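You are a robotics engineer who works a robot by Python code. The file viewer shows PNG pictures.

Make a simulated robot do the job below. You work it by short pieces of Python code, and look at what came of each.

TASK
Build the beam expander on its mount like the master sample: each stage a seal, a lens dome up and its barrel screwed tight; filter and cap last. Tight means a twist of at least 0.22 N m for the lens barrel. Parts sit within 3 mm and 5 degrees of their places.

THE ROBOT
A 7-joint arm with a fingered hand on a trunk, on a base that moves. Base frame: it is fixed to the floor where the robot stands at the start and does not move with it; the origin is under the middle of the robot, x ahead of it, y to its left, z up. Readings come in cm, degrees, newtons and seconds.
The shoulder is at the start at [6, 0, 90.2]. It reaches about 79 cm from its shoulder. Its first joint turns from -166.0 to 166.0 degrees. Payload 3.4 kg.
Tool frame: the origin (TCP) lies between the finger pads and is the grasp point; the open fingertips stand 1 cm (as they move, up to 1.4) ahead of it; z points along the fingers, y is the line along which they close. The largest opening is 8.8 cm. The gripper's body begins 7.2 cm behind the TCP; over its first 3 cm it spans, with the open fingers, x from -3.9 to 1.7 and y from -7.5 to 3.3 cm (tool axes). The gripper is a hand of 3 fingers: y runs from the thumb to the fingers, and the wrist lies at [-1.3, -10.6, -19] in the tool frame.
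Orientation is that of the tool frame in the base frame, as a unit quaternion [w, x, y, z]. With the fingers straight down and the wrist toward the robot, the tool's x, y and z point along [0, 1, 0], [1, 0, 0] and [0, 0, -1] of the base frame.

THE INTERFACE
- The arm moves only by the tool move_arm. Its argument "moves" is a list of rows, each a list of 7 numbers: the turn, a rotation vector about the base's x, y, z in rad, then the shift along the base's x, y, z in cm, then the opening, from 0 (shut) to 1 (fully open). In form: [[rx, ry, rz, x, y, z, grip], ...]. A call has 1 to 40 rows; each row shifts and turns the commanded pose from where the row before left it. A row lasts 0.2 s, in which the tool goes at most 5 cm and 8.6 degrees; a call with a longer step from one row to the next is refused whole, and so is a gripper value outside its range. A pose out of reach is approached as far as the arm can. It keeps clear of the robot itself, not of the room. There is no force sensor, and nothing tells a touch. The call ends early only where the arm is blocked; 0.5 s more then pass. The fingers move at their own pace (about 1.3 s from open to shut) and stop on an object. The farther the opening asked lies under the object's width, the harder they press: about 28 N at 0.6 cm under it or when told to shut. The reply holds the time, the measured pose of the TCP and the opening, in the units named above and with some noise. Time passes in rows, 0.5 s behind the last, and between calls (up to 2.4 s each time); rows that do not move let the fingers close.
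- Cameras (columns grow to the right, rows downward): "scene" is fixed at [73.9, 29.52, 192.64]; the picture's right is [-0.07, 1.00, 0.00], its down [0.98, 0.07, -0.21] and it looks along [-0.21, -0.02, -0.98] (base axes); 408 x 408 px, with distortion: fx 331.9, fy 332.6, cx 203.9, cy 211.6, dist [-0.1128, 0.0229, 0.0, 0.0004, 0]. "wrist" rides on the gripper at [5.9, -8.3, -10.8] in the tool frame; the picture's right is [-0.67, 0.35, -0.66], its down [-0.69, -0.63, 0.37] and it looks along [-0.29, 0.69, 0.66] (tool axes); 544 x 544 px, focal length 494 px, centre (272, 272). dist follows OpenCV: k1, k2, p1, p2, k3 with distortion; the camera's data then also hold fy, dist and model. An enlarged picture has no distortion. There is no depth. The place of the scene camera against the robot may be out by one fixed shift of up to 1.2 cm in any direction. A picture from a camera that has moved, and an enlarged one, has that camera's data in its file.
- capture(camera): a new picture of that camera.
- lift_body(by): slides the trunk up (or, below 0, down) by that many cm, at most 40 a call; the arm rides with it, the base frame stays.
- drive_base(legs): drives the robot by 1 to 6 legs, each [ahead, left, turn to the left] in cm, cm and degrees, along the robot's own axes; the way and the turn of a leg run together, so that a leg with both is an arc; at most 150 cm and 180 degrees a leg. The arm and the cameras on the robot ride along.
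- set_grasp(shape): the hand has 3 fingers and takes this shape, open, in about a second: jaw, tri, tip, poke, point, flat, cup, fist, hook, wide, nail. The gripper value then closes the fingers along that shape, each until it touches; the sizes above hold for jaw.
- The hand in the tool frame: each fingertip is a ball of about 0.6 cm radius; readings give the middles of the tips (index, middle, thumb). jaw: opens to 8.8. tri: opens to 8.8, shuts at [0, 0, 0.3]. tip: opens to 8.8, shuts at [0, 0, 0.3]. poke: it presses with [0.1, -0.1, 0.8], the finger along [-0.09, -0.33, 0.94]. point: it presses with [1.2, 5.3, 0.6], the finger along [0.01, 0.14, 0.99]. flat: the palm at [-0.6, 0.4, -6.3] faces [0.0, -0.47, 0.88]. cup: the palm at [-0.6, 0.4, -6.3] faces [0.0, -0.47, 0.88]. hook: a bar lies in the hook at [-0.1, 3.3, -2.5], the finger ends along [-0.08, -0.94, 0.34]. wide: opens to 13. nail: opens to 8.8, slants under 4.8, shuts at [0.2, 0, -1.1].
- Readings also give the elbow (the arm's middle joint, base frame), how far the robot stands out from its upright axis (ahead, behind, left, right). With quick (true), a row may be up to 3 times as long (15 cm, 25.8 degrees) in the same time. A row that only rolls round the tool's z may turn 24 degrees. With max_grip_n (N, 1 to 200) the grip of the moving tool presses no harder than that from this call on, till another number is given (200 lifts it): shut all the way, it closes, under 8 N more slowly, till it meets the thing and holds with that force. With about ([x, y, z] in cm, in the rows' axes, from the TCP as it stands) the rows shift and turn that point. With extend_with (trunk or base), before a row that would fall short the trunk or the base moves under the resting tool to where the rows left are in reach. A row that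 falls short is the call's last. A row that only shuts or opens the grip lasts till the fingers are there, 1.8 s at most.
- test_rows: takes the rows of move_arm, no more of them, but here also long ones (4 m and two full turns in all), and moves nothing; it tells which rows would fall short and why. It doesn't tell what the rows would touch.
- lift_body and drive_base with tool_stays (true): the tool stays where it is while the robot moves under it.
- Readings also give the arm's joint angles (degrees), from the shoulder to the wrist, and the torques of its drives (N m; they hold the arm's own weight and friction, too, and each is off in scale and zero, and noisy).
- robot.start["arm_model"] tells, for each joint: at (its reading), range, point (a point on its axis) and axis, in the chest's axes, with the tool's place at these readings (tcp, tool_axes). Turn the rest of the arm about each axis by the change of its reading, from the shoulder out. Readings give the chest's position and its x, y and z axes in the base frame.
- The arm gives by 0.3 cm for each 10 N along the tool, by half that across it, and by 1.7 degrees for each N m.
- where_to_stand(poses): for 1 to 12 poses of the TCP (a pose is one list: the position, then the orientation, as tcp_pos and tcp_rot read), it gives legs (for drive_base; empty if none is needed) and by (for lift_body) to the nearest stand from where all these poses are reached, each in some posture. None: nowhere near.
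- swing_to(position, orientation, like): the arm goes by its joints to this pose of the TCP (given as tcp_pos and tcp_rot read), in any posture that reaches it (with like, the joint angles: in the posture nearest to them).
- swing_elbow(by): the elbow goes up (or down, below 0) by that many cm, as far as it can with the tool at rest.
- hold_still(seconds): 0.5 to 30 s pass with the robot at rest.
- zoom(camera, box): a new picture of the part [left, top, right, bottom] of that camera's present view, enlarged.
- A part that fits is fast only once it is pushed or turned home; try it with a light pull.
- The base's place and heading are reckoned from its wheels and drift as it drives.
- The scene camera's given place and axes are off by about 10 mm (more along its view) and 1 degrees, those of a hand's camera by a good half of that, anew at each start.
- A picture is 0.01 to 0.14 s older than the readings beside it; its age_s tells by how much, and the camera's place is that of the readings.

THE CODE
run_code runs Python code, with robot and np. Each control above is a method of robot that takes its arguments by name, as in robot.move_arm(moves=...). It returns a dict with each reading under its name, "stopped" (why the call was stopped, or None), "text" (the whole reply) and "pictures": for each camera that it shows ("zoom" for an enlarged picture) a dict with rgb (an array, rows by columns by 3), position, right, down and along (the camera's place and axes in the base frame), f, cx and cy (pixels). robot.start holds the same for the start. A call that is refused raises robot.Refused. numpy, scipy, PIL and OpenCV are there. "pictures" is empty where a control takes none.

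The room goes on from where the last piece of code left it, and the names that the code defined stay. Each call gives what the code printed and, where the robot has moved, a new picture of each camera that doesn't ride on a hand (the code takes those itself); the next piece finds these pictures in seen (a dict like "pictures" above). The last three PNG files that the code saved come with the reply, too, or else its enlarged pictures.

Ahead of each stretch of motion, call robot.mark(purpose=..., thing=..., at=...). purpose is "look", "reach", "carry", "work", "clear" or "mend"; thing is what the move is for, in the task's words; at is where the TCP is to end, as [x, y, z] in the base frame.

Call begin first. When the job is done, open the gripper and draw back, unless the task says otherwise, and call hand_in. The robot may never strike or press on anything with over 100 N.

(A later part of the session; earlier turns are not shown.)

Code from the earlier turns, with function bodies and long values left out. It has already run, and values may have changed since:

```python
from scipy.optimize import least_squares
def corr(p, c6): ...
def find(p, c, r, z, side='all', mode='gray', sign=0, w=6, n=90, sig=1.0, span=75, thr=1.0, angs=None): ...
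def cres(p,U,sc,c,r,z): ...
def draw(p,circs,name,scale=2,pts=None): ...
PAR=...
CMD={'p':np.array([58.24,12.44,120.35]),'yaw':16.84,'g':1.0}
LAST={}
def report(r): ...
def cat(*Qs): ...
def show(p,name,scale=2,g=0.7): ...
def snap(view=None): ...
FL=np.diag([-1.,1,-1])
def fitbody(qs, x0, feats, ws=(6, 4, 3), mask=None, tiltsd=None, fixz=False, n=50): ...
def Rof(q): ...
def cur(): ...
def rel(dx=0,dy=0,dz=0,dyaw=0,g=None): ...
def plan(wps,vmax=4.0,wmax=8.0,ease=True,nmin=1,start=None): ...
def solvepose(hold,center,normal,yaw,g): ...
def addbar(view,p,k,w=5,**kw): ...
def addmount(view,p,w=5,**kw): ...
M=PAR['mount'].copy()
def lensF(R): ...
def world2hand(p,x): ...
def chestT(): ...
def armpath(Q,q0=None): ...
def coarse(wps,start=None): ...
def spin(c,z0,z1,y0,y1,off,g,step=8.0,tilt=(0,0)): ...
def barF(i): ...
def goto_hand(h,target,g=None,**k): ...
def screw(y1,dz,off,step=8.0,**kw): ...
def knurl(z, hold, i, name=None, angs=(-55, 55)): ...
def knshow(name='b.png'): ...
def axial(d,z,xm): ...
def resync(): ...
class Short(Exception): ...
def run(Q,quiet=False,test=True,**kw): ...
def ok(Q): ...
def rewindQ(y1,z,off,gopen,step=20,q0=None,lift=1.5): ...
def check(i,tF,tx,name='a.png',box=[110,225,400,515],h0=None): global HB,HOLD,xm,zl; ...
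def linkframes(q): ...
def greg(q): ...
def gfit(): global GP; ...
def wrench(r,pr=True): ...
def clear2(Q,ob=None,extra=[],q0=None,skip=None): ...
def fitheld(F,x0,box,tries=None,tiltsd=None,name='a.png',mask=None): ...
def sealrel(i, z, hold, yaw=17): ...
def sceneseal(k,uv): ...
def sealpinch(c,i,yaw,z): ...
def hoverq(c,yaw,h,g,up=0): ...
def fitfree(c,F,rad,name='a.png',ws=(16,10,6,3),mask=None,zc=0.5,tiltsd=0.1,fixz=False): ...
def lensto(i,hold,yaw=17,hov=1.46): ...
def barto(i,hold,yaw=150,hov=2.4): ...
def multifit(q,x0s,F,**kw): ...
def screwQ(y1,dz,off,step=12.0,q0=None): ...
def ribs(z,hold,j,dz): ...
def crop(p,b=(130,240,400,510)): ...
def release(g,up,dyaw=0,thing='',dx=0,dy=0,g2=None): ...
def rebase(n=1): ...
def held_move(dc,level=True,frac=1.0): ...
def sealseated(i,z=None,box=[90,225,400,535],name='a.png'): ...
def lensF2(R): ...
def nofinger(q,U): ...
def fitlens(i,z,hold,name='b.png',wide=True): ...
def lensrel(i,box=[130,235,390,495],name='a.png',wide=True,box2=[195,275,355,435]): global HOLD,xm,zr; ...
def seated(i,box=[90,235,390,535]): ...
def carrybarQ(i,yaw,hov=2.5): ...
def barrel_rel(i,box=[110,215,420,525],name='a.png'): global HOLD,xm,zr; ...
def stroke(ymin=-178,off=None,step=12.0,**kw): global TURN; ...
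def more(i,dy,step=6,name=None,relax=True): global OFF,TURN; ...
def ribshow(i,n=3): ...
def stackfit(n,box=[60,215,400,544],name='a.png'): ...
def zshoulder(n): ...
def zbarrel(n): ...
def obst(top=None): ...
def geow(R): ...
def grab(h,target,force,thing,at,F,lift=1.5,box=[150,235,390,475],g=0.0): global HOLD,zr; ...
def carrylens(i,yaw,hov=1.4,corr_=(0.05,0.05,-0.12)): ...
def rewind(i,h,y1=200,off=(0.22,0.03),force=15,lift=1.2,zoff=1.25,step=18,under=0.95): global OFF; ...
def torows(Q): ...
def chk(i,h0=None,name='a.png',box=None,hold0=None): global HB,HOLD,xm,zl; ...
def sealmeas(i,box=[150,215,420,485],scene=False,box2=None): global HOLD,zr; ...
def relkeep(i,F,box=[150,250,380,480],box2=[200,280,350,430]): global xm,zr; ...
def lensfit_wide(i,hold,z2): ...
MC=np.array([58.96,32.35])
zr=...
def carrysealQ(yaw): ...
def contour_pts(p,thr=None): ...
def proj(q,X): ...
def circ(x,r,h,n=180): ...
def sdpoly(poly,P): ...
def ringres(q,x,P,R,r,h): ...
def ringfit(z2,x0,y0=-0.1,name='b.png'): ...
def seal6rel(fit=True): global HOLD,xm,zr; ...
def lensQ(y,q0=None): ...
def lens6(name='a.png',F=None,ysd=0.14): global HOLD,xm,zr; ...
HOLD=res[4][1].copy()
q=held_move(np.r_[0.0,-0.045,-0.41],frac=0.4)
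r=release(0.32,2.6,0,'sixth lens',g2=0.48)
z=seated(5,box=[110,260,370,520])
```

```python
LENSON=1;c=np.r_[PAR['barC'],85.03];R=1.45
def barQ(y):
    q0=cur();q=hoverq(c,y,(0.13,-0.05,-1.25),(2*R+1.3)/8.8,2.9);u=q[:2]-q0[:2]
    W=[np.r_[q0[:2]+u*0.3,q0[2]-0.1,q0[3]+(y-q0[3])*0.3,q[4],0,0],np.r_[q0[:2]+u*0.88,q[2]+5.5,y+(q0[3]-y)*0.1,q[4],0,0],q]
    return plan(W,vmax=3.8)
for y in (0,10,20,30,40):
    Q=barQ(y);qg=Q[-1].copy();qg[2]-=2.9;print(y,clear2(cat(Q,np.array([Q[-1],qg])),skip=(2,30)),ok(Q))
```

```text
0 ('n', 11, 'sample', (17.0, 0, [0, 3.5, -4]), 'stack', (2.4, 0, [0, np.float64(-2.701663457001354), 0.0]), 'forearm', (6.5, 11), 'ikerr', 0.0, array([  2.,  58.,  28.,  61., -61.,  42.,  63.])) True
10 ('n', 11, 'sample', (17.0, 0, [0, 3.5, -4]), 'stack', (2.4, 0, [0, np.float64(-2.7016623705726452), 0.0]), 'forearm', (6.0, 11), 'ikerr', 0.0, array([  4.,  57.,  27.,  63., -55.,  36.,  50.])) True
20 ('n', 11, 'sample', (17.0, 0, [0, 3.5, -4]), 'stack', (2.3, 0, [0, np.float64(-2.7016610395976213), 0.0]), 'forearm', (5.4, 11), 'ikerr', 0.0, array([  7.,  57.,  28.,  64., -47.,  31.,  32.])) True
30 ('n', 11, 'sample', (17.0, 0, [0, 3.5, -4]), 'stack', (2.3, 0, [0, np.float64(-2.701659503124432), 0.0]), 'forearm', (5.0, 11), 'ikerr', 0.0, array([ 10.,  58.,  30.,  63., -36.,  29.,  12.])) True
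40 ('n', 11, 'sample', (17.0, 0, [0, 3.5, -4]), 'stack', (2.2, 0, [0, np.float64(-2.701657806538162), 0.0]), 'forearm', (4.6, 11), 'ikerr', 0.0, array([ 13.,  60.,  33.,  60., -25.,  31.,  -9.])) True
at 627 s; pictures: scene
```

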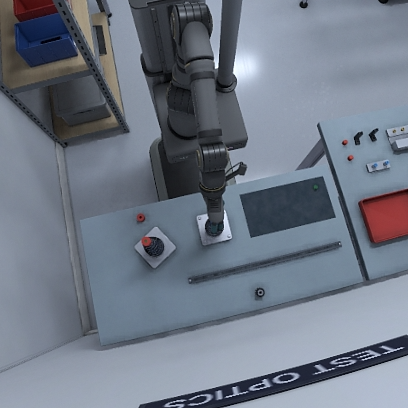

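```python
Q=barQ(25.);robot.mark(purpose='reach',thing='sixth lens barrel',at=[float(Q[-1,0]),float(Q[-1,1]),86.3])
r=run(Q);print(r['elbow'])
x,h,z=fitfree(c,barF(5),3.0,zc=1.2)
qg=goto_hand(h,(0.13,-0.05,-1.25));print(clear2(np.array([cur(),qg])))
```

```text
t 630.1 stop None tcp [78.88, 48.2, 89.05] err [-0.07 -0.06 -0.13] yaw 25.3 (25.0) tilt [-0.16 -0.04] w 4.12 tips [[0.47, 2.63, 0.29], [-0.91, 2.71, 0.22], [-0.07, -2.76, 0.26]]
   q [7.7, 53.8, 27.6, 63.3, -35.6, 32.2, 18.5] tau [0.7, -13.08, 1.75, -4.35, -0.09, -0.4, 0.04] chest [16.62, 19.37, 103.93]
[44.74, 26.2, 116.94]
tool by camera [78.828 48.135 89.133] cmd err [-0.119 -0.126 -0.047] yaw 25.09 tilt [-0.118 -0.157]
world [78.696 48.127 85.376] {'n': 220, 'inl': 107, 'med': 0.71} hand [-0.099 -0.199 -3.75 ]
('n', 1, 'sample', (23.4, 1, [-1.3, -10.6, -19]), 'stack', (9.6, 1, [-1.3, -10.6, -19]), 'forearm', (5.7, 1), 'ikerr', 0.0, array([  7.,  55.,  26.,  65., -37.,  29.,  21.]))
at 630 s; pictures: scene, a.png
```

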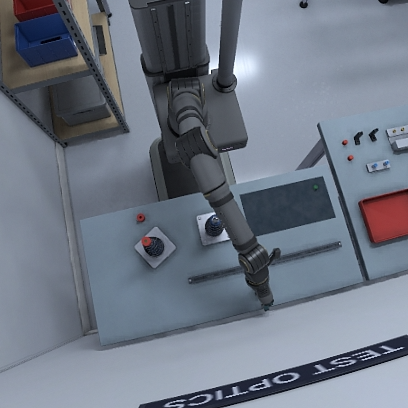

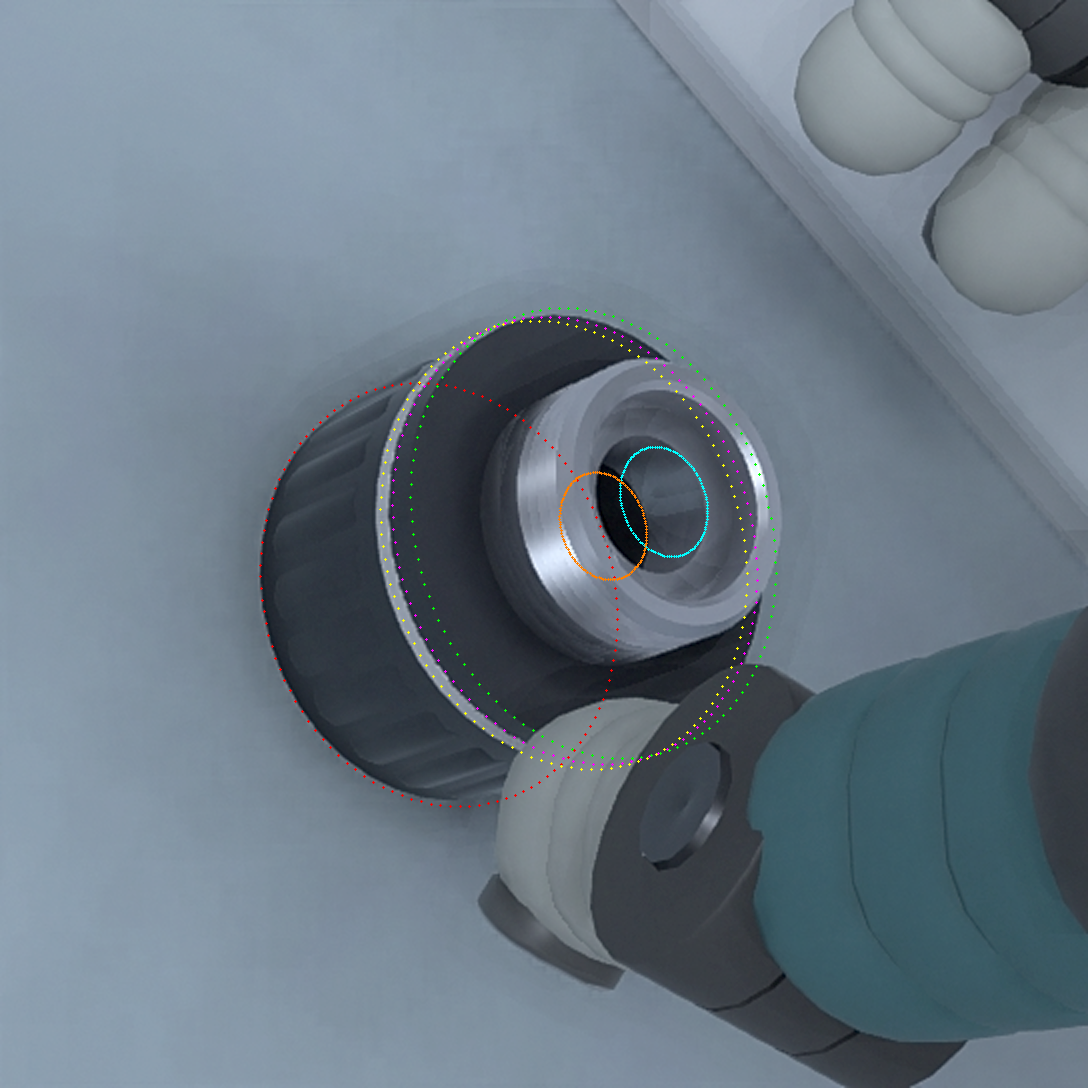

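```python
print(barF(5))
qw=corr(z,PAR['cw'])
for zz in (84.9,85.03,85.15):
    x,info=fitbody(qw,np.r_[c[:2]-[0.05,0],zz,0,0],barF(5)[:4],ws=(16,10,6,3),tiltsd=0.1);print(x[:3],info)
draw(qw,[(x[:2],f[0],x[2]+f[1]) for f in barF(5)],'a.png');show(z,'b.png',2,0.6)
```

```text
[(1.448, 0.015, 'near', 'log', 1, 2), (1.4449999999999998, 1.77, 'all', 'log', 1, 2, {'angs': array([  85.   ,   87.105,   89.211,   91.316,   93.421,   95.526,   97.632,   99.737,  101.842,  103.947,  106.053,  108.158,  110.263,  112.368,
        114.474,  116.579,  118.684,  120.789,  122.895,  125.   ,  -85.   ,  -87.105,  -89.211,  -91.316,  -93.421,  -95.526,  -97.632,  -99.737,
       -101.842, -103.947, -106.053, -108.158, -110.263, -112.368, -114.474, -116.579, -118.684, -120.789, -122.895, -125.   ])}), (1.456, 1.457, 'near', 'gray', -1, 4, {'span': 65}), (1.4460000000000002, 1.574, 'near', 'gray', 1, 4, {'span': 65}), (0.345, 2.393, 'far', 'gray', 0, 1, {'span': 70}), (0.345, 1.772, 'far', 'log', 1, 1, {'span': 70})]
[78.944 48.103 84.983] {'n': 158, 'inl': 158, 'med': 0.23}
[78.943 48.103 84.984] {'n': 158, 'inl': 158, 'med': 0.23}
[78.944 48.103 84.984] {'n': 158, 'inl': 158, 'med': 0.23}
at 630 s; pictures: a.png, b.png
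```

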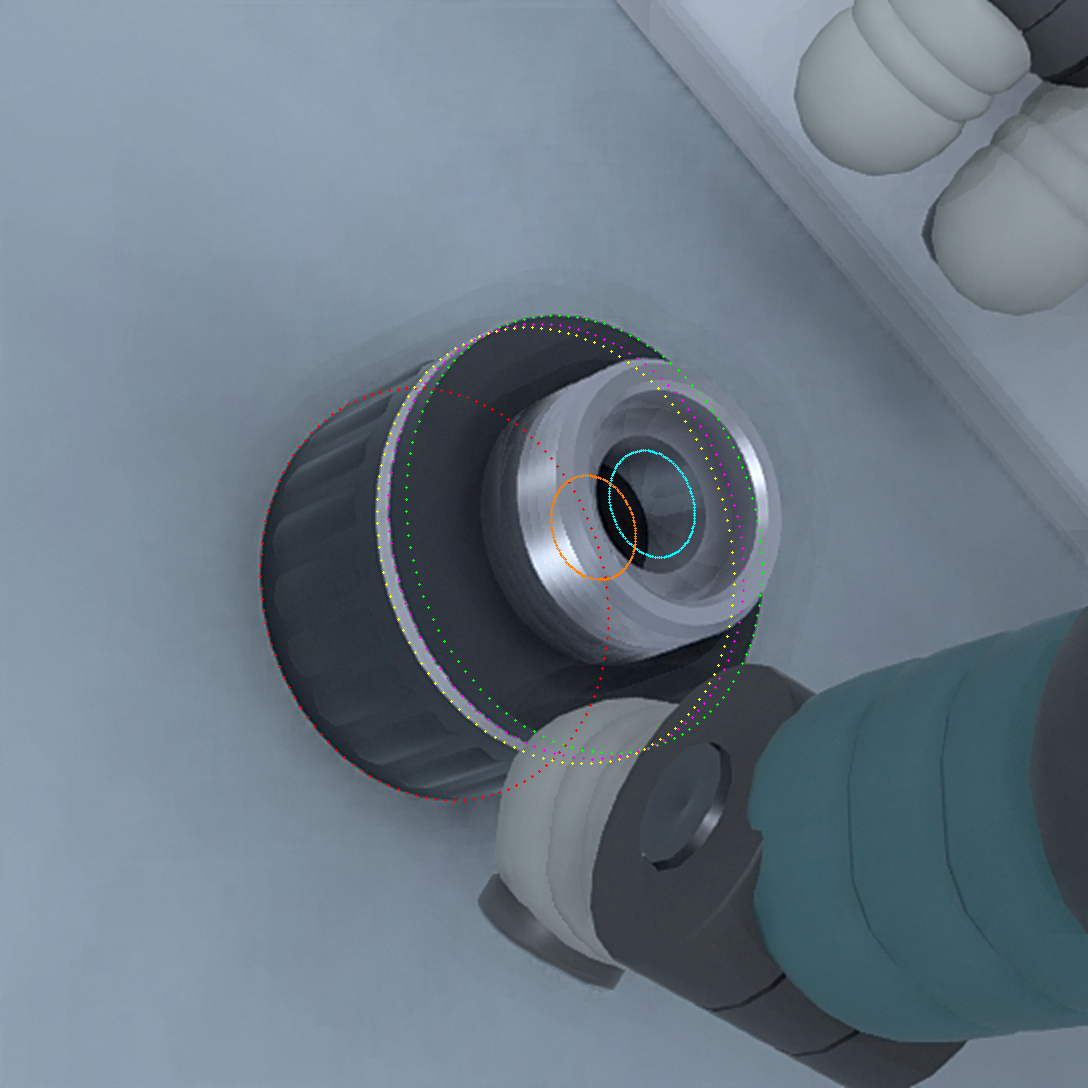

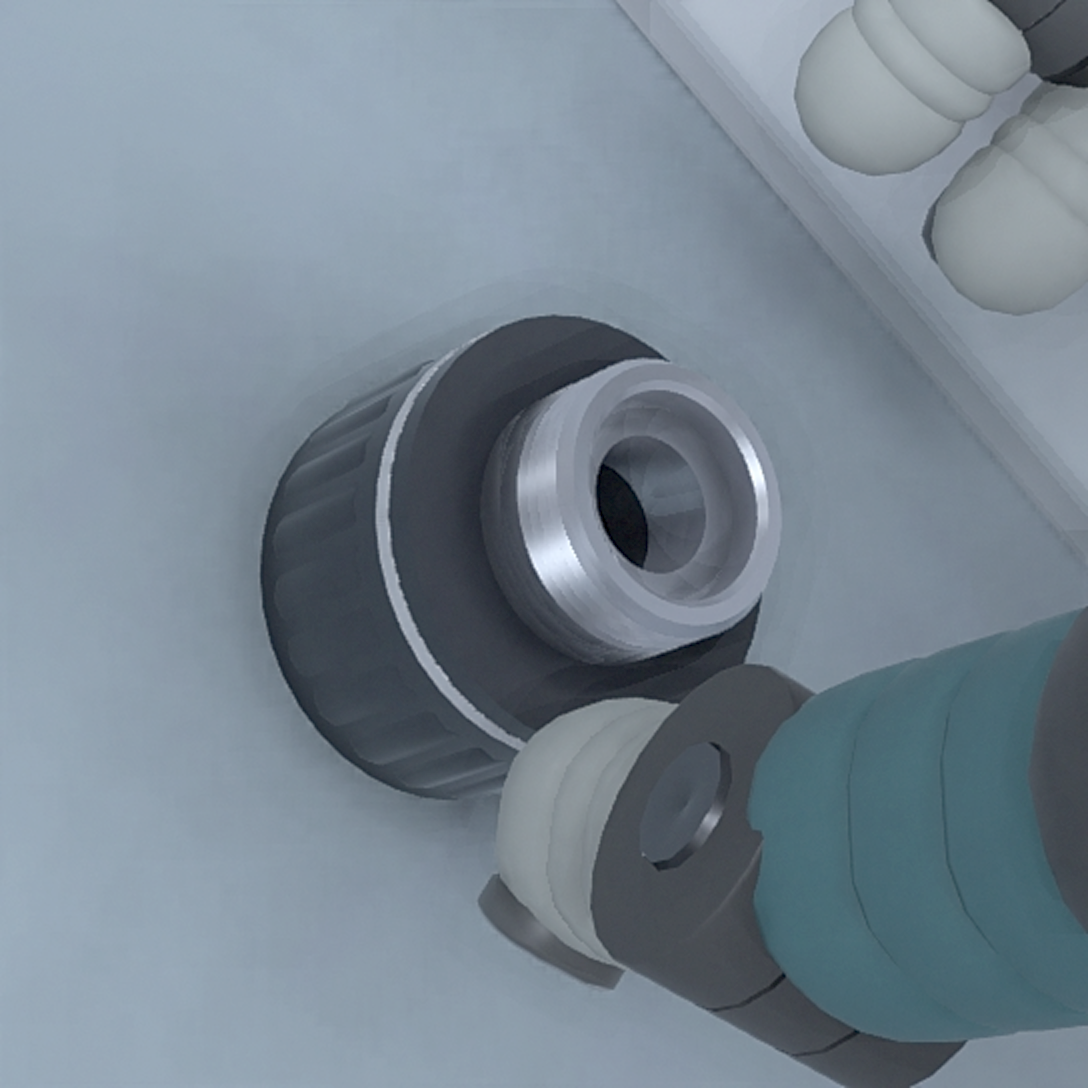

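```python
def rfit(q,x,r,hh,side,mode,sg,thr=1,freeh=False,**kw):
    for w in (6,4,2):
        U,sc=find(q,x[:2],r,x[2]+hh,side,mode,sg,w,n=50,thr=thr,**kw)
        s=least_squares(lambda v:np.r_[cres(q,U,sc,x[:2],v[0],x[2]+v[1]),(v[1]-hh)*(0.1 if freeh else 1e3)],[r,hh],loss='cauchy',f_scale=0.6);r,hh=s.x
    print('r %.3f h %.3f n %d inl %d'%(r,hh,len(U),(np.abs(s.fun[:-1])<0.7).sum()));return r,hh
f1=rfit(qw,x,0.435,2.393,'far','gray',0,span=110,freeh=True)
f2=rfit(qw,x,0.435,1.772,'far','log',1,span=60)
f3=rfit(qw,x,0.82,2.60,'far','gray',0,span=90,freeh=True)
f4=rfit(qw,x,0.68,2.63,'all','gray',0,freeh=True)
f5=rfit(qw,x,0.9,1.773,'near','log',0,span=70)
draw(qw,[(x[:2],f[0],x[2]+f[1]) for f in (f1,f2,f3,f4,f5)],'a.png')
h=world2hand(z,x);print(h)
```

```text
r 0.446 h 2.378 n 50 inl 50
r 0.451 h 1.772 n 49 inl 48
r 0.888 h 2.623 n 46 inl 31
r 0.679 h 2.623 n 42 inl 37
r 0.890 h 1.773 n 50 inl 46
[ 0.028  0.016 -4.142  0.004  0.001]
at 630 s; pictures: a.png
```

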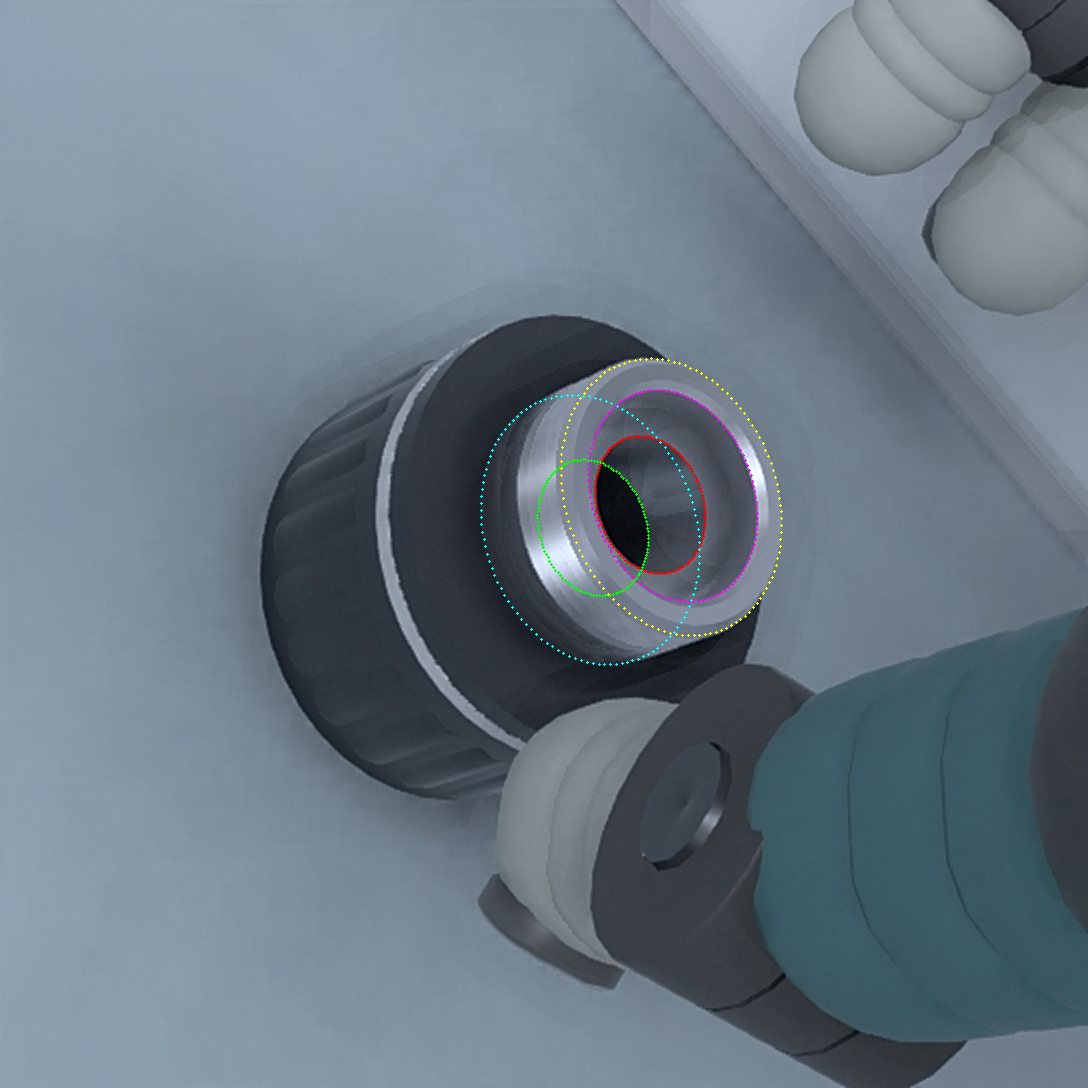

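```python
_barF=barF
def barF(i):
    F=_barF(i)
    if i==5: F[4]=(0.446,2.38)+F[4][2:];F[5]=(0.449,1.772)+F[5][2:]
    return F
grab(h,(0.12,-0.03,-1.22),12,'sixth lens barrel',[M[0],M[1],zshoulder(5)+2.1],barF(5),lift=2.0,box=[165,250,385,470],g=(geow(R)-0.9)/8.8)
show(zr,'b.png',2,0.7)
Q=carrybarQ(5,198.);print(np.round(Q[[0,4,8,12,16,20,-1]],1));print(clear2(Q,skip=(0,len(Q)-4)),ok(Q))
```

```text
[78.95  48.364 86.258 25.     0.477  0.     0.   ]
t 632.9 stop None tcp [78.85, 48.16, 86.28] err [-0.1  -0.2   0.02] yaw 25.3 (25.0) tilt [-0.16 -0.04] w 2.47 tips [[0.51, 1.8, 0.28], [-0.95, 1.86, 0.23], [-0.01, -1.71, 0.22]]
   q [6.7, 56.3, 25.6, 64.0, -36.5, 28.7, 19.9] tau [0.46, -12.9, 1.96, -4.4, -0.13, -0.33, 0.0] chest [16.62, 19.37, 103.93]
t 633.9 stop None tcp [78.88, 48.12, 88.33] err [-0.07 -0.24  0.07] yaw 25.3 (25.0) tilt [-0.16 -0.04] w 2.34 tips [[0.51, 1.8, 0.28], [-0.95, 1.86, 0.23], [-0.01, -1.71, 0.22]]
   q [7.3, 54.5, 26.7, 63.6, -35.5, 31.1, 18.8] tau [-0.04, -12.71, 1.89, -4.68, -0.13, -0.27, 0.02] chest [16.62, 19.37, 103.93]
tool by camera [78.884 48.145 88.222] cmd err [-0.065 -0.22  -0.036] yaw 25.01 tilt [-0.176 -0.13 ]
held [ 0.127  0.085 -1.148] [-0.963 -2.454] {'n': 169, 'inl': 159, 'med': 0.23}
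[[ 78.9  48.4  88.3  25.    0.2   0.    0. ]
 [ 75.2  45.3  97.5  52.9   0.2   0.    0. ]
 [ 71.3  42.1 101.2  84.4   0.2   0.    0. ]
 [ 67.6  39.2 103.4 115.8   0.2   0.    0. ]
 [ 63.9  36.2 104.1 147.3   0.2   0.    0. ]
 [ 59.7  32.7 103.7 178.7   0.2   0.    0. ]
 [ 59.1  32.3 102.5 198.    0.2   0.    0. ]]
('n', 23, 'sample', (13.9, 19, [5.9, -8.3, -10.8]), 'stack', (1.9, 19, [0, np.float64(1.5347004741063741), 0.0]), 'forearm', (6.7, 0), 'ikerr', 3.58, array([  22.,   41.,   42.,   65.,  -16.,  115., -164.])) False
at 634 s; pictures: scene, a.png, b.png
```

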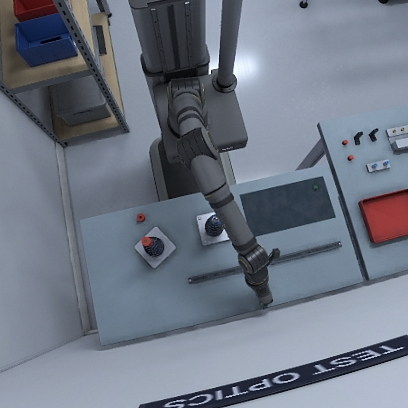

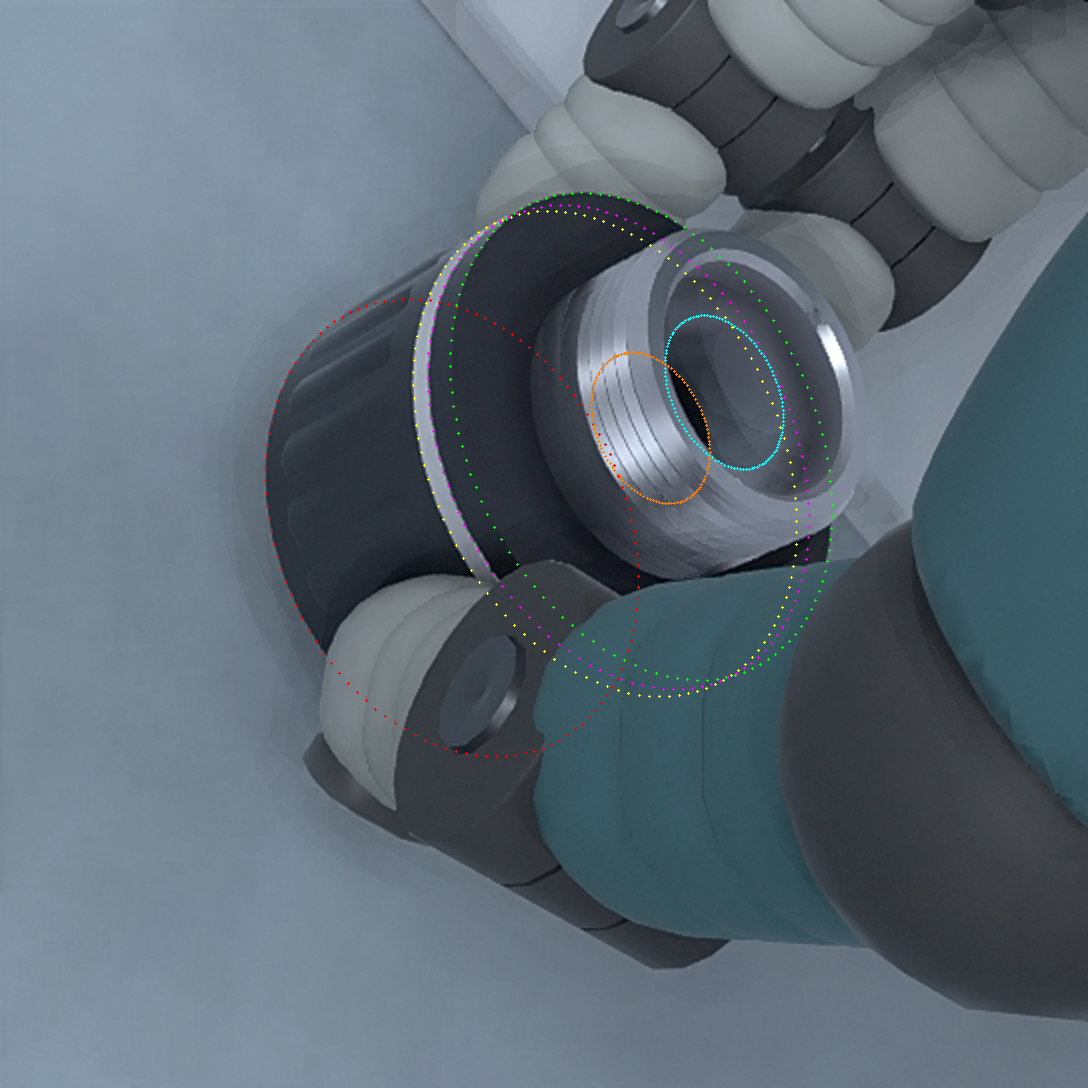

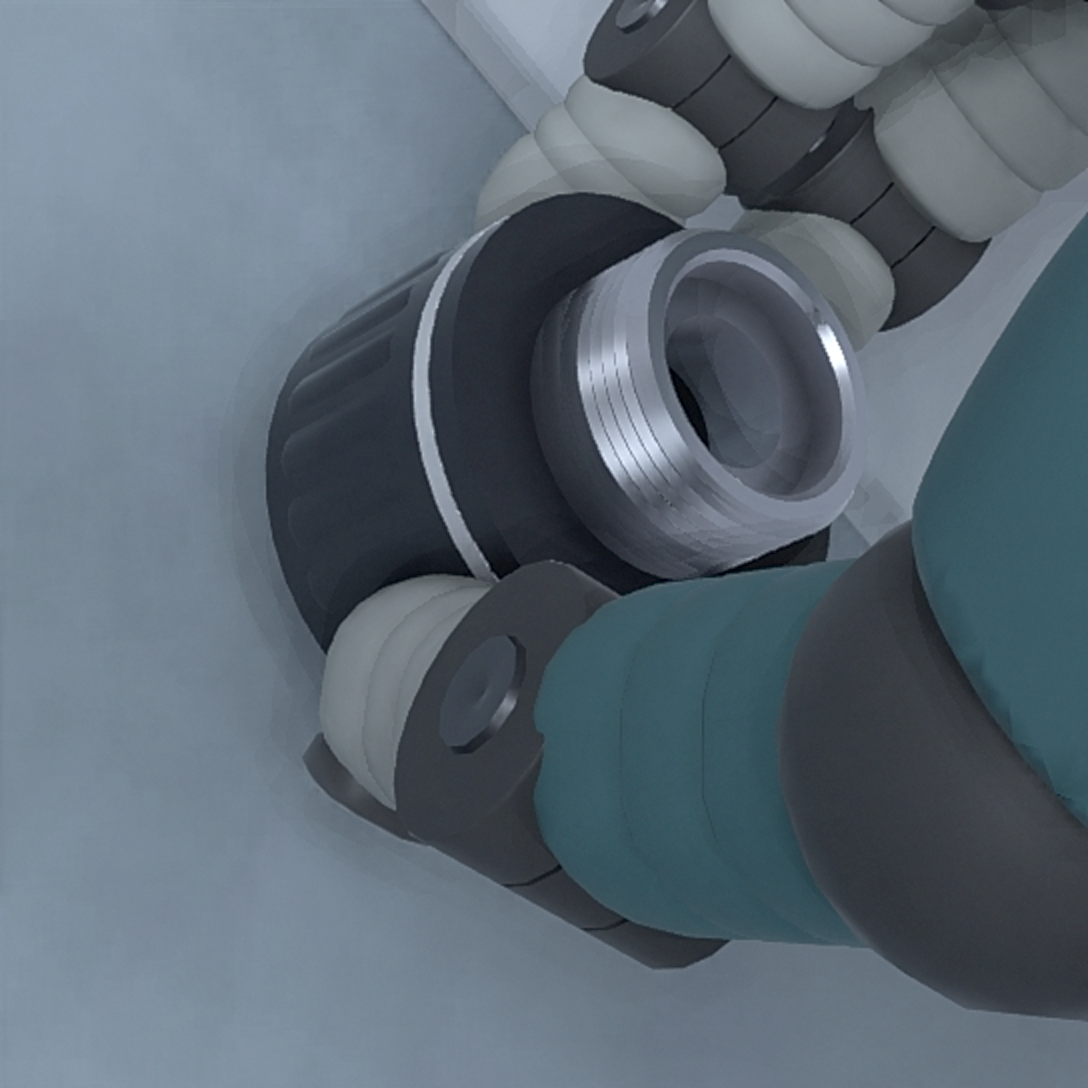

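```python
print(robot.test_rows(moves=torows(Q)[:40])['text'])
print(LAST['trunk travel left (down, up)'] if 'trunk travel left (down, up)' in LAST else LAST.keys())
for y in (190,180,170,160):
    Q=carrybarQ(5,y,hov=2.2);print(y,robot.test_rows(moves=torows(Q)[:40])['text'][:260])
```

```text
would fall short: row 18, 19, 20, 21, 22 (row 18: joint 6 at its end (1 is at the shoulder); short by 0.7 cm and 4.0 degrees; the last pose is in reach with the trunk moved by 5.0 cm; with extend_with the robot looks for a place from which the rows are in reach)
fingertips at the last pose, as now bent (base frame): [[57.4, 31.1, 102.2], [57.0, 32.6, 102.2], [60.6, 32.7, 102.3]]
[-51.3, 7.7]
190 would fall short: row 20, 21 (row 20: joint 6 at its end (1 is at the shoulder); short by 0.4 cm and 4.0 degrees; the last pose is in reach with the trunk moved by 5.0 cm; with extend_with the robot looks for a place from which the rows are in reach)
fingertip
180 every row is in reach
fingertips at the last pose, as now bent (base frame): [[57.2, 31.6, 101.9], [57.2, 33.1, 101.9], [60.7, 32.1, 102.0]]
170 every row is in reach
fingertips at the last pose, as now bent (base frame): [[57.1, 31.9, 101.9], [57.3, 33.4, 101.9], [60.6, 31.8, 102.0]]
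160 every row is in reach
fingertips at the last pose, as now bent (base frame): [[57.1, 32.3, 101.9], [57.6, 33.7, 101.9], [60.5, 31.5, 102.0]]
at 634 s; pictures: scene
```

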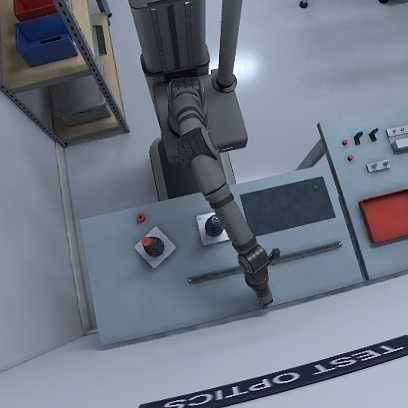

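```python
c0=np.array(LAST['chest position']);p0=np.array(LAST['tcp_pos'])
r=robot.lift_body(by=6.0);LAST.clear();LAST.update(r);print(r['text'])
CMD['p']=CMD['p']+[0,0,6.0];print(np.array(r['chest position'])-c0,np.array(r['tcp_pos'])-p0);report(r);snap()
def carry6(yaw,hov=2.3):
    q0=cur();q=solvepose(HOLD,np.r_[MC,zshoulder(5)+hov-0.1],np.array([0,0,1.]),yaw,q0[4]);q[5:]=0;q[:3]=np.r_[MC,zshoulder(5)+hov-0.1]-Rof(q)@FL@HOLD[:3]
    u=q[:2]-q0[:2];L=np.linalg.norm(u);y0=q0[3]
    W=[np.r_[q0[:2]+u*0.25,q0[2]+(q[2]+1.4-q0[2])*0.5,y0+(yaw-y0)*0.2,q0[4],0,0],np.r_[q[:2]-u/L*7,q[2]+1.4,y0+(yaw-y0)*0.68,q0[4],0,0],np.r_[q[:2],q[2]+0.7,yaw-7,q0[4],0,0],q]
    return plan(W,vmax=3.5)
Q=carry6(200.);print(clear2(Q,skip=(0,len(Q)-4)),robot.test_rows(moves=torows(Q)[:40])['text'])
```

```text
time: 635.4
tcp_pos: [78.86, 48.3, 94.31]
tcp_rot: [-0.001, 0.535, 0.845, -0.001]
gripper_width: 2.34
shape: jaw
fingertips: [[0.51, 1.8, 0.28], [-0.95, 1.86, 0.23], [-0.01, -1.71, 0.22]]
joint angles: [8.4, 54.9, 29.0, 63.4, -38.3, 31.9, 20.1]
joint torques: [0.47, -13.2, 2.39, -4.42, -0.1, -0.29, -0.04]
elbow: [44.97, 26.06, 122.28]
trunk travel left (down, up): [-57.3, 1.7]
robot x, y, heading: [16.85, 19.18, 16.7]
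stands out: [73.1, 26.3, 26.3, 27.8]
chest position: [16.62, 19.32, 109.77]
chest axes: [[0.9573, 0.289, -0.0002], [-0.289, 0.9573, -0.0006], [0.0, 0.0006, 1.0]]
[ 0.   -0.05  5.84] [-0.02  0.18  5.98]
t 635.4 stop None tcp [78.86, 48.3, 94.31] err [-0.09 -0.06  0.05] yaw 25.3 (25.0) tilt [-0.16 -0.04] w 2.34 tips [[0.51, 1.8, 0.28], [-0.95, 1.86, 0.23], [-0.01, -1.71, 0.22]]
   q [8.4, 54.9, 29.0, 63.4, -38.3, 31.9, 20.1] tau [0.47, -13.2, 2.39, -4.42, -0.1, -0.29, -0.04] chest [16.62, 19.32, 109.77]
tool by camera [78.852 48.316 94.243] cmd err [-0.098 -0.049 -0.015] yaw 25.19 tilt [-0.165 -0.086]
('n', 23, 'sample', (13.8, 18, [5.9, -8.3, -10.8]), 'stack', (1.4, 19, [0, np.float64(1.5347004741063741), 0.0]), 'forearm', (12.3, 0), 'ikerr', 0.0, array([  34.,   54.,   65.,   73.,  -33.,  115., -154.])) every row is in reach
fingertips at the last pose, as now bent (base frame): [[57.5, 31.0, 101.9], [57.0, 32.3, 101.9], [60.6, 32.7, 102.0]]
at 635 s; pictures: scene
```

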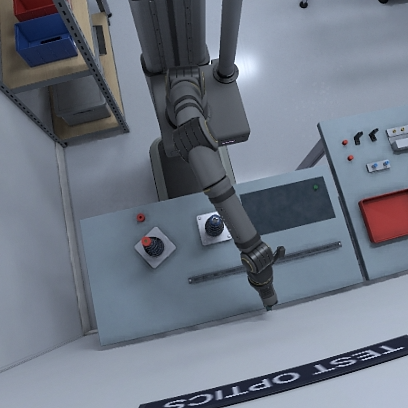

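```python
r=run(Q);print(r['elbow'])
BOX=[150,245,390,485]
d=barrel_rel(5,box=BOX)
```

```text
t 640.5 stop None tcp [58.95, 32.16, 102.39] err [-0.13 -0.1   0.2 ] yaw 200.4 (200.0) tilt [ 0.38 -0.26] w 2.31 tips [[0.43, 1.66, 0.3], [-0.91, 1.73, 0.37], [0.09, -1.68, 0.21]]
   q [35.7, 56.2, 68.5, 73.5, -35.2, 115.6, -152.3] tau [0.06, -9.54, 3.63, -2.41, 0.0, 0.64, -0.05] chest [16.64, 19.42, 109.91]
[44.49, 16.76, 123.46]
tool by camera [ 58.96   32.146 102.36 ] cmd err [-0.123 -0.114  0.166] yaw -159.71 tilt [ 0.286 -0.233]
target [58.961 32.297 97.026] {'n': 135, 'inl': 134, 'med': 0.03} held [ 0.06   0.066 -1.213] [-0.712 -0.243] {'n': 191, 'inl': 174, 'med': 0.23}
rel to shoulder [-0.177 -0.114  2.339] lean [ 0.932 -0.052]
at 640 s; pictures: scene, a.png
```

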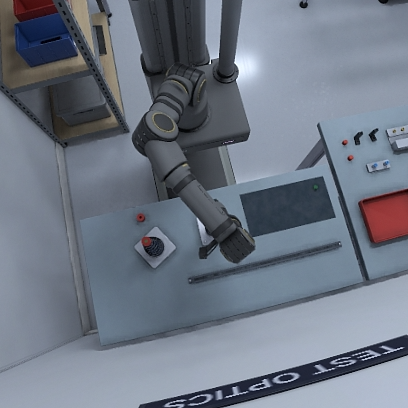

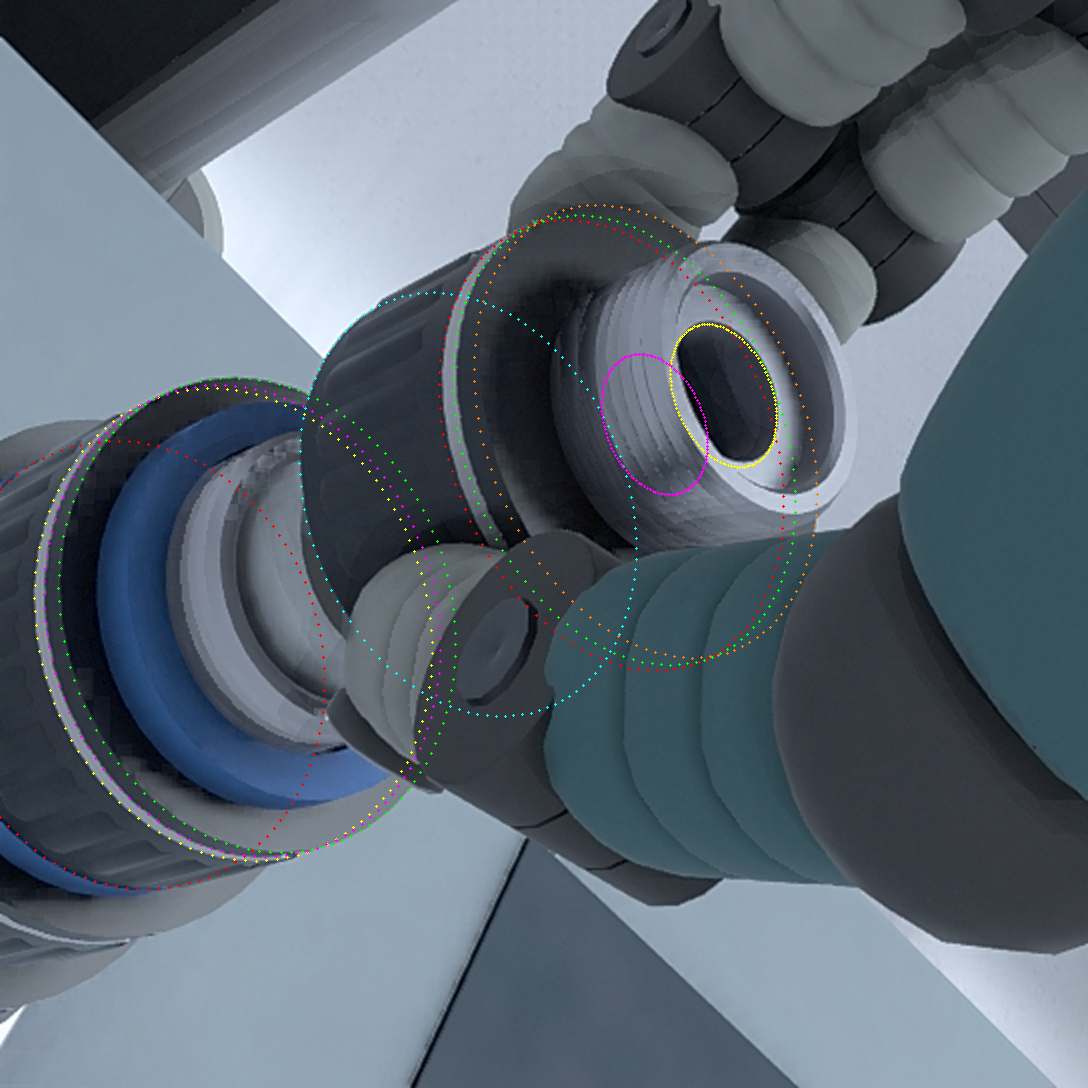

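```python
q1=rel(-d[0]*0.8,-d[1]*0.8,-0.4);q2=rel(-d[0]*0.8,-d[1]*0.8,1.12-d[2])
r=run(plan([q1,q2],vmax=0.6))
d=barrel_rel(5,box=BOX)
```

```text
t 641.7 stop None tcp [59.0, 32.28, 101.0] err [-0.23 -0.07  0.03] yaw 200.4 (200.0) tilt [ 0.47 -0.33] w 2.31 tips [[0.43, 1.66, 0.3], [-0.91, 1.73, 0.37], [0.09, -1.68, 0.21]]
   q [35.2, 57.4, 67.6, 73.8, -36.0, 114.2, -152.2] tau [0.38, -9.86, 4.05, -2.39, 0.01, 0.48, -0.02] chest [16.64, 19.41, 109.91]
tool by camera [ 59.067  32.254 101.04 ] cmd err [-0.158 -0.096  0.065] yaw -159.77 tilt [ 0.314 -0.347]
target [58.875 32.271 96.968] {'n': 122, 'inl': 120, 'med': 0.13} held [ 0.07   0.082 -1.218] [-0.538  0.132] {'n': 180, 'inl': 164, 'med': 0.24}
rel to shoulder [-0.     0.022  1.071] lean [ 0.747 -0.546]
at 642 s; pictures: scene, a.png
```

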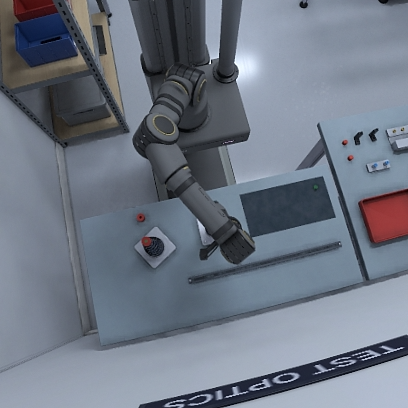

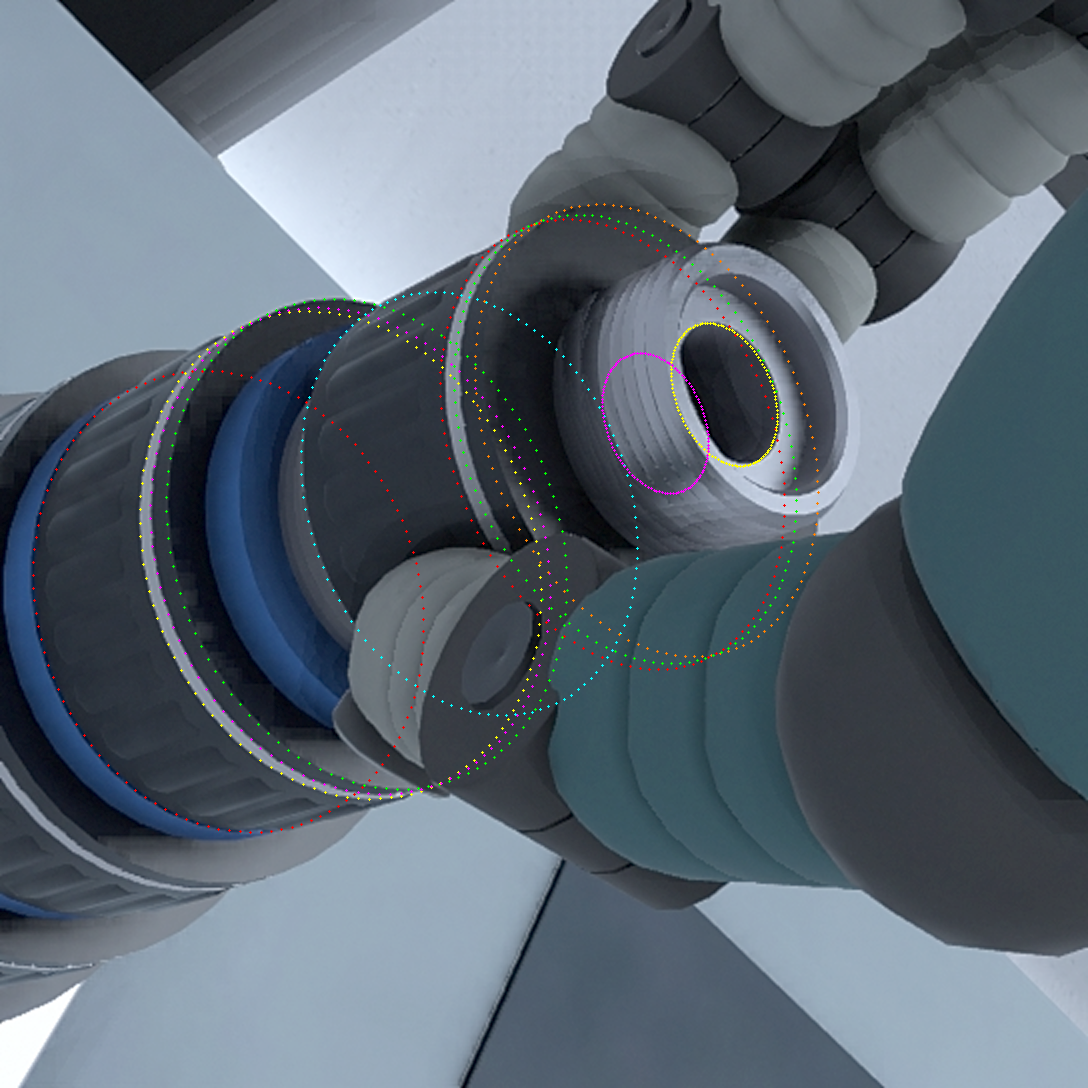

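```python
r=run(plan([rel(0,0,-0.38)],vmax=0.25,ease=False));wrench(r)
chk(5,0.8)
q0=cur();print(q0[:2]+(Rof(q0)@FL@np.r_[HOLD[:2],0])[:2],q0[2]-(zshoulder(5)+0.8-HOLD[2]))
```

```text
t 642.4 stop None tcp [58.94, 32.3, 100.76] err [-0.29 -0.05  0.17] yaw 200.4 (200.0) tilt [ 0.47 -0.33] w 2.35 tips [[0.43, 1.66, 0.3], [-0.91, 1.73, 0.37], [0.09, -1.68, 0.21]]
   q [35.2, 57.7, 67.4, 74.0, -36.2, 113.8, -152.3] tau [0.71, -10.0, 3.77, -1.91, 0.07, 0.26, 0.01] chest [16.63, 19.4, 109.92]
t 642.4 hand pushes (tool x,y,z) N [-0.4  0.3  1.9] clockwise twist 0.10 +- 0.07
tool by camera [ 59.03   32.314 100.722] cmd err [-0.195 -0.036  0.127] yaw -159.77 tilt [ 0.332 -0.243]
target [58.823 32.377 96.975] {'n': 123, 'inl': 119, 'med': 0.21} held [ 0.101  0.101 -1.192] [0.259 0.298] {'n': 164, 'inl': 150, 'med': 0.2} rel [-0.014  0.001  0.771]
on axis: height 0.790, side 0.003
[59.095 32.411] -0.24309532484922158
at 642 s; pictures: scene, a.png
```

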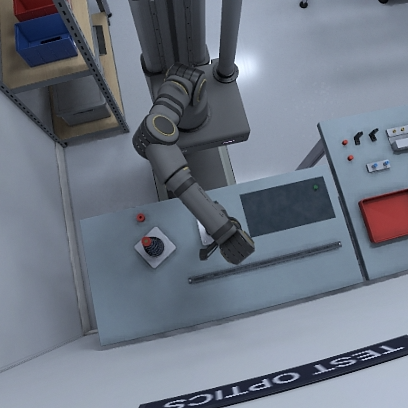

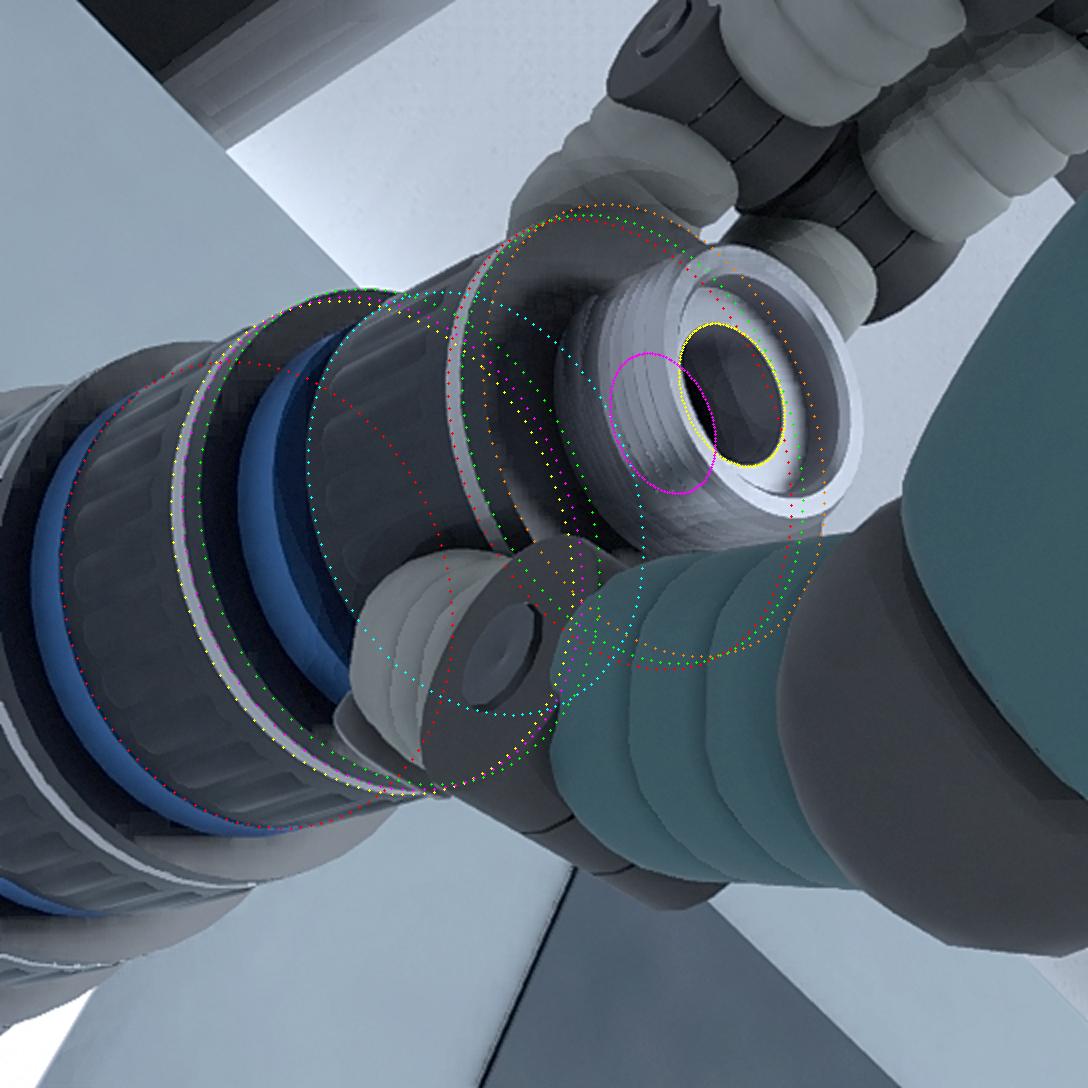

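```python
MC=np.array([59.07,32.41]);OFF=np.array([0.10,0.09]);TURN=0;ZC=-0.17;KN=[]
robot.mark(purpose='work',thing='sixth lens barrel',at=[float(MC[0]),float(MC[1]),100.3])
r=stroke(ymin=-176);print(r['elbow']);chk(5,name=None)
```

```text
stroke 200.0 -> -176.0
t 649.4 stop None tcp [59.05, 32.02, 100.48] err [-0.12 -0.3  -0.01] yaw -176.0 (-176.0) tilt [ 0.41 -0.23] w 2.24 tips [[0.43, 1.66, 0.3], [-1.02, 1.71, 0.28], [0.01, -1.68, 0.17]]
   q [146.3, -53.4, 120.1, 74.2, 37.5, 112.8, 167.1] tau [1.14, 9.79, -2.79, -1.76, -0.06, 0.04, 0.04] chest [16.6, 19.45, 109.95]
t 649.4 hand pushes (tool x,y,z) N [0.7 0.2 5.9] clockwise twist 0.15 +- 0.07
turned 376.0
[38.65, 35.97, 124.18]
tool by camera [ 59.037  32.163 100.581] cmd err [-0.129 -0.154  0.094] yaw -176.03 tilt [ 0.348 -0.166]
target [58.859 32.377 97.108] {'n': 114, 'inl': 108, 'med': 0.2} held [ 0.186  0.087 -1.012] [0.315 0.346] {'n': 164, 'inl': 154, 'med': 0.19} rel [-0.007 -0.001  0.68 ]
on axis: height 0.687, side 0.004
at 649 s; pictures: scene, 1388_zoom.png
```

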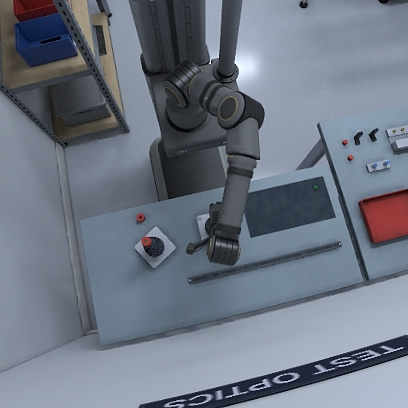

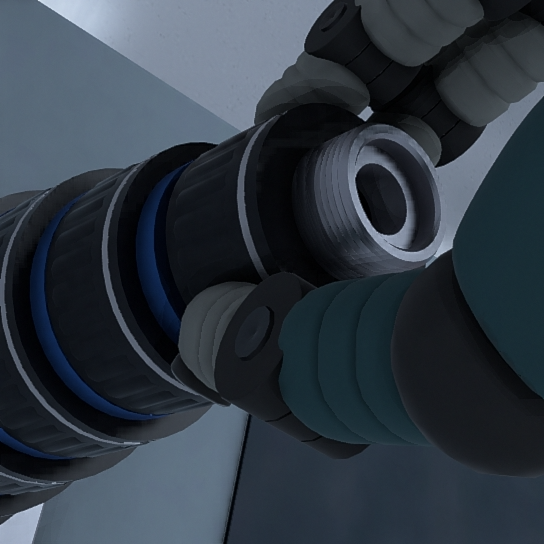

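```python
ZC=-0.08
r=rewind(5,0.685,y1=205,off=(0.12,0.05),force=12,under=0.9)
r=stroke(ymin=-176);chk(5,name=None);print(r['elbow'])
```

```text
t 657.1 stop None tcp [59.21, 32.27, 100.76] err [ 0.04 -0.05  0.06] yaw 205.2 (205.0) tilt [ 0.35 -0.09] w 2.36 tips [[0.43, 1.66, 0.3], [-0.89, 1.69, 0.29], [-0.03, -1.74, 0.2]]
   q [35.3, 58.3, 69.2, 75.0, -39.2, 115.0, -155.4] tau [0.58, -10.55, 4.35, -1.87, 0.21, 0.72, 0.03] chest [16.66, 19.42, 109.91]
t 657.1 hand pushes (tool x,y,z) N [-0.7  1.4 -0.6] clockwise twist 0.06 +- 0.07
stroke 205.0 -> -176.0
t 664.2 stop None tcp [58.92, 32.27, 100.57] err [-0.21 -0.02 -0.02] yaw -176.3 (-176.0) tilt [ 0.41 -0.23] w 2.35 tips [[0.43, 1.66, 0.3], [-0.89, 1.69, 0.29], [-0.01, -1.81, 0.26]]
   q [146.1, -52.9, 120.1, 74.3, 37.3, 113.0, 167.6] tau [-0.14, 11.19, -3.82, -3.18, 0.24, 0.83, 0.02] chest [16.65, 19.42, 109.91]
t 664.2 hand pushes (tool x,y,z) N [-1.8  0.1 -0.7] clockwise twist 0.13 +- 0.07
turned 757.0
tool by camera [ 58.887  32.162 100.714] cmd err [-0.241 -0.132  0.122] yaw -176.18 tilt [ 0.381 -0.182]
target [58.564 32.404 96.916] {'n': 72, 'inl': 57, 'med': 0.32} held [ 0.092  0.001 -0.719] [ 0.37  -0.274] {'n': 98, 'inl': 72, 'med': 0.19} rel [ 0.229 -0.116  1.298]
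on axis: height 0.964, side 0.016
[38.66, 35.98, 124.37]
at 664 s; pictures: scene, 1397_zoom.png
```

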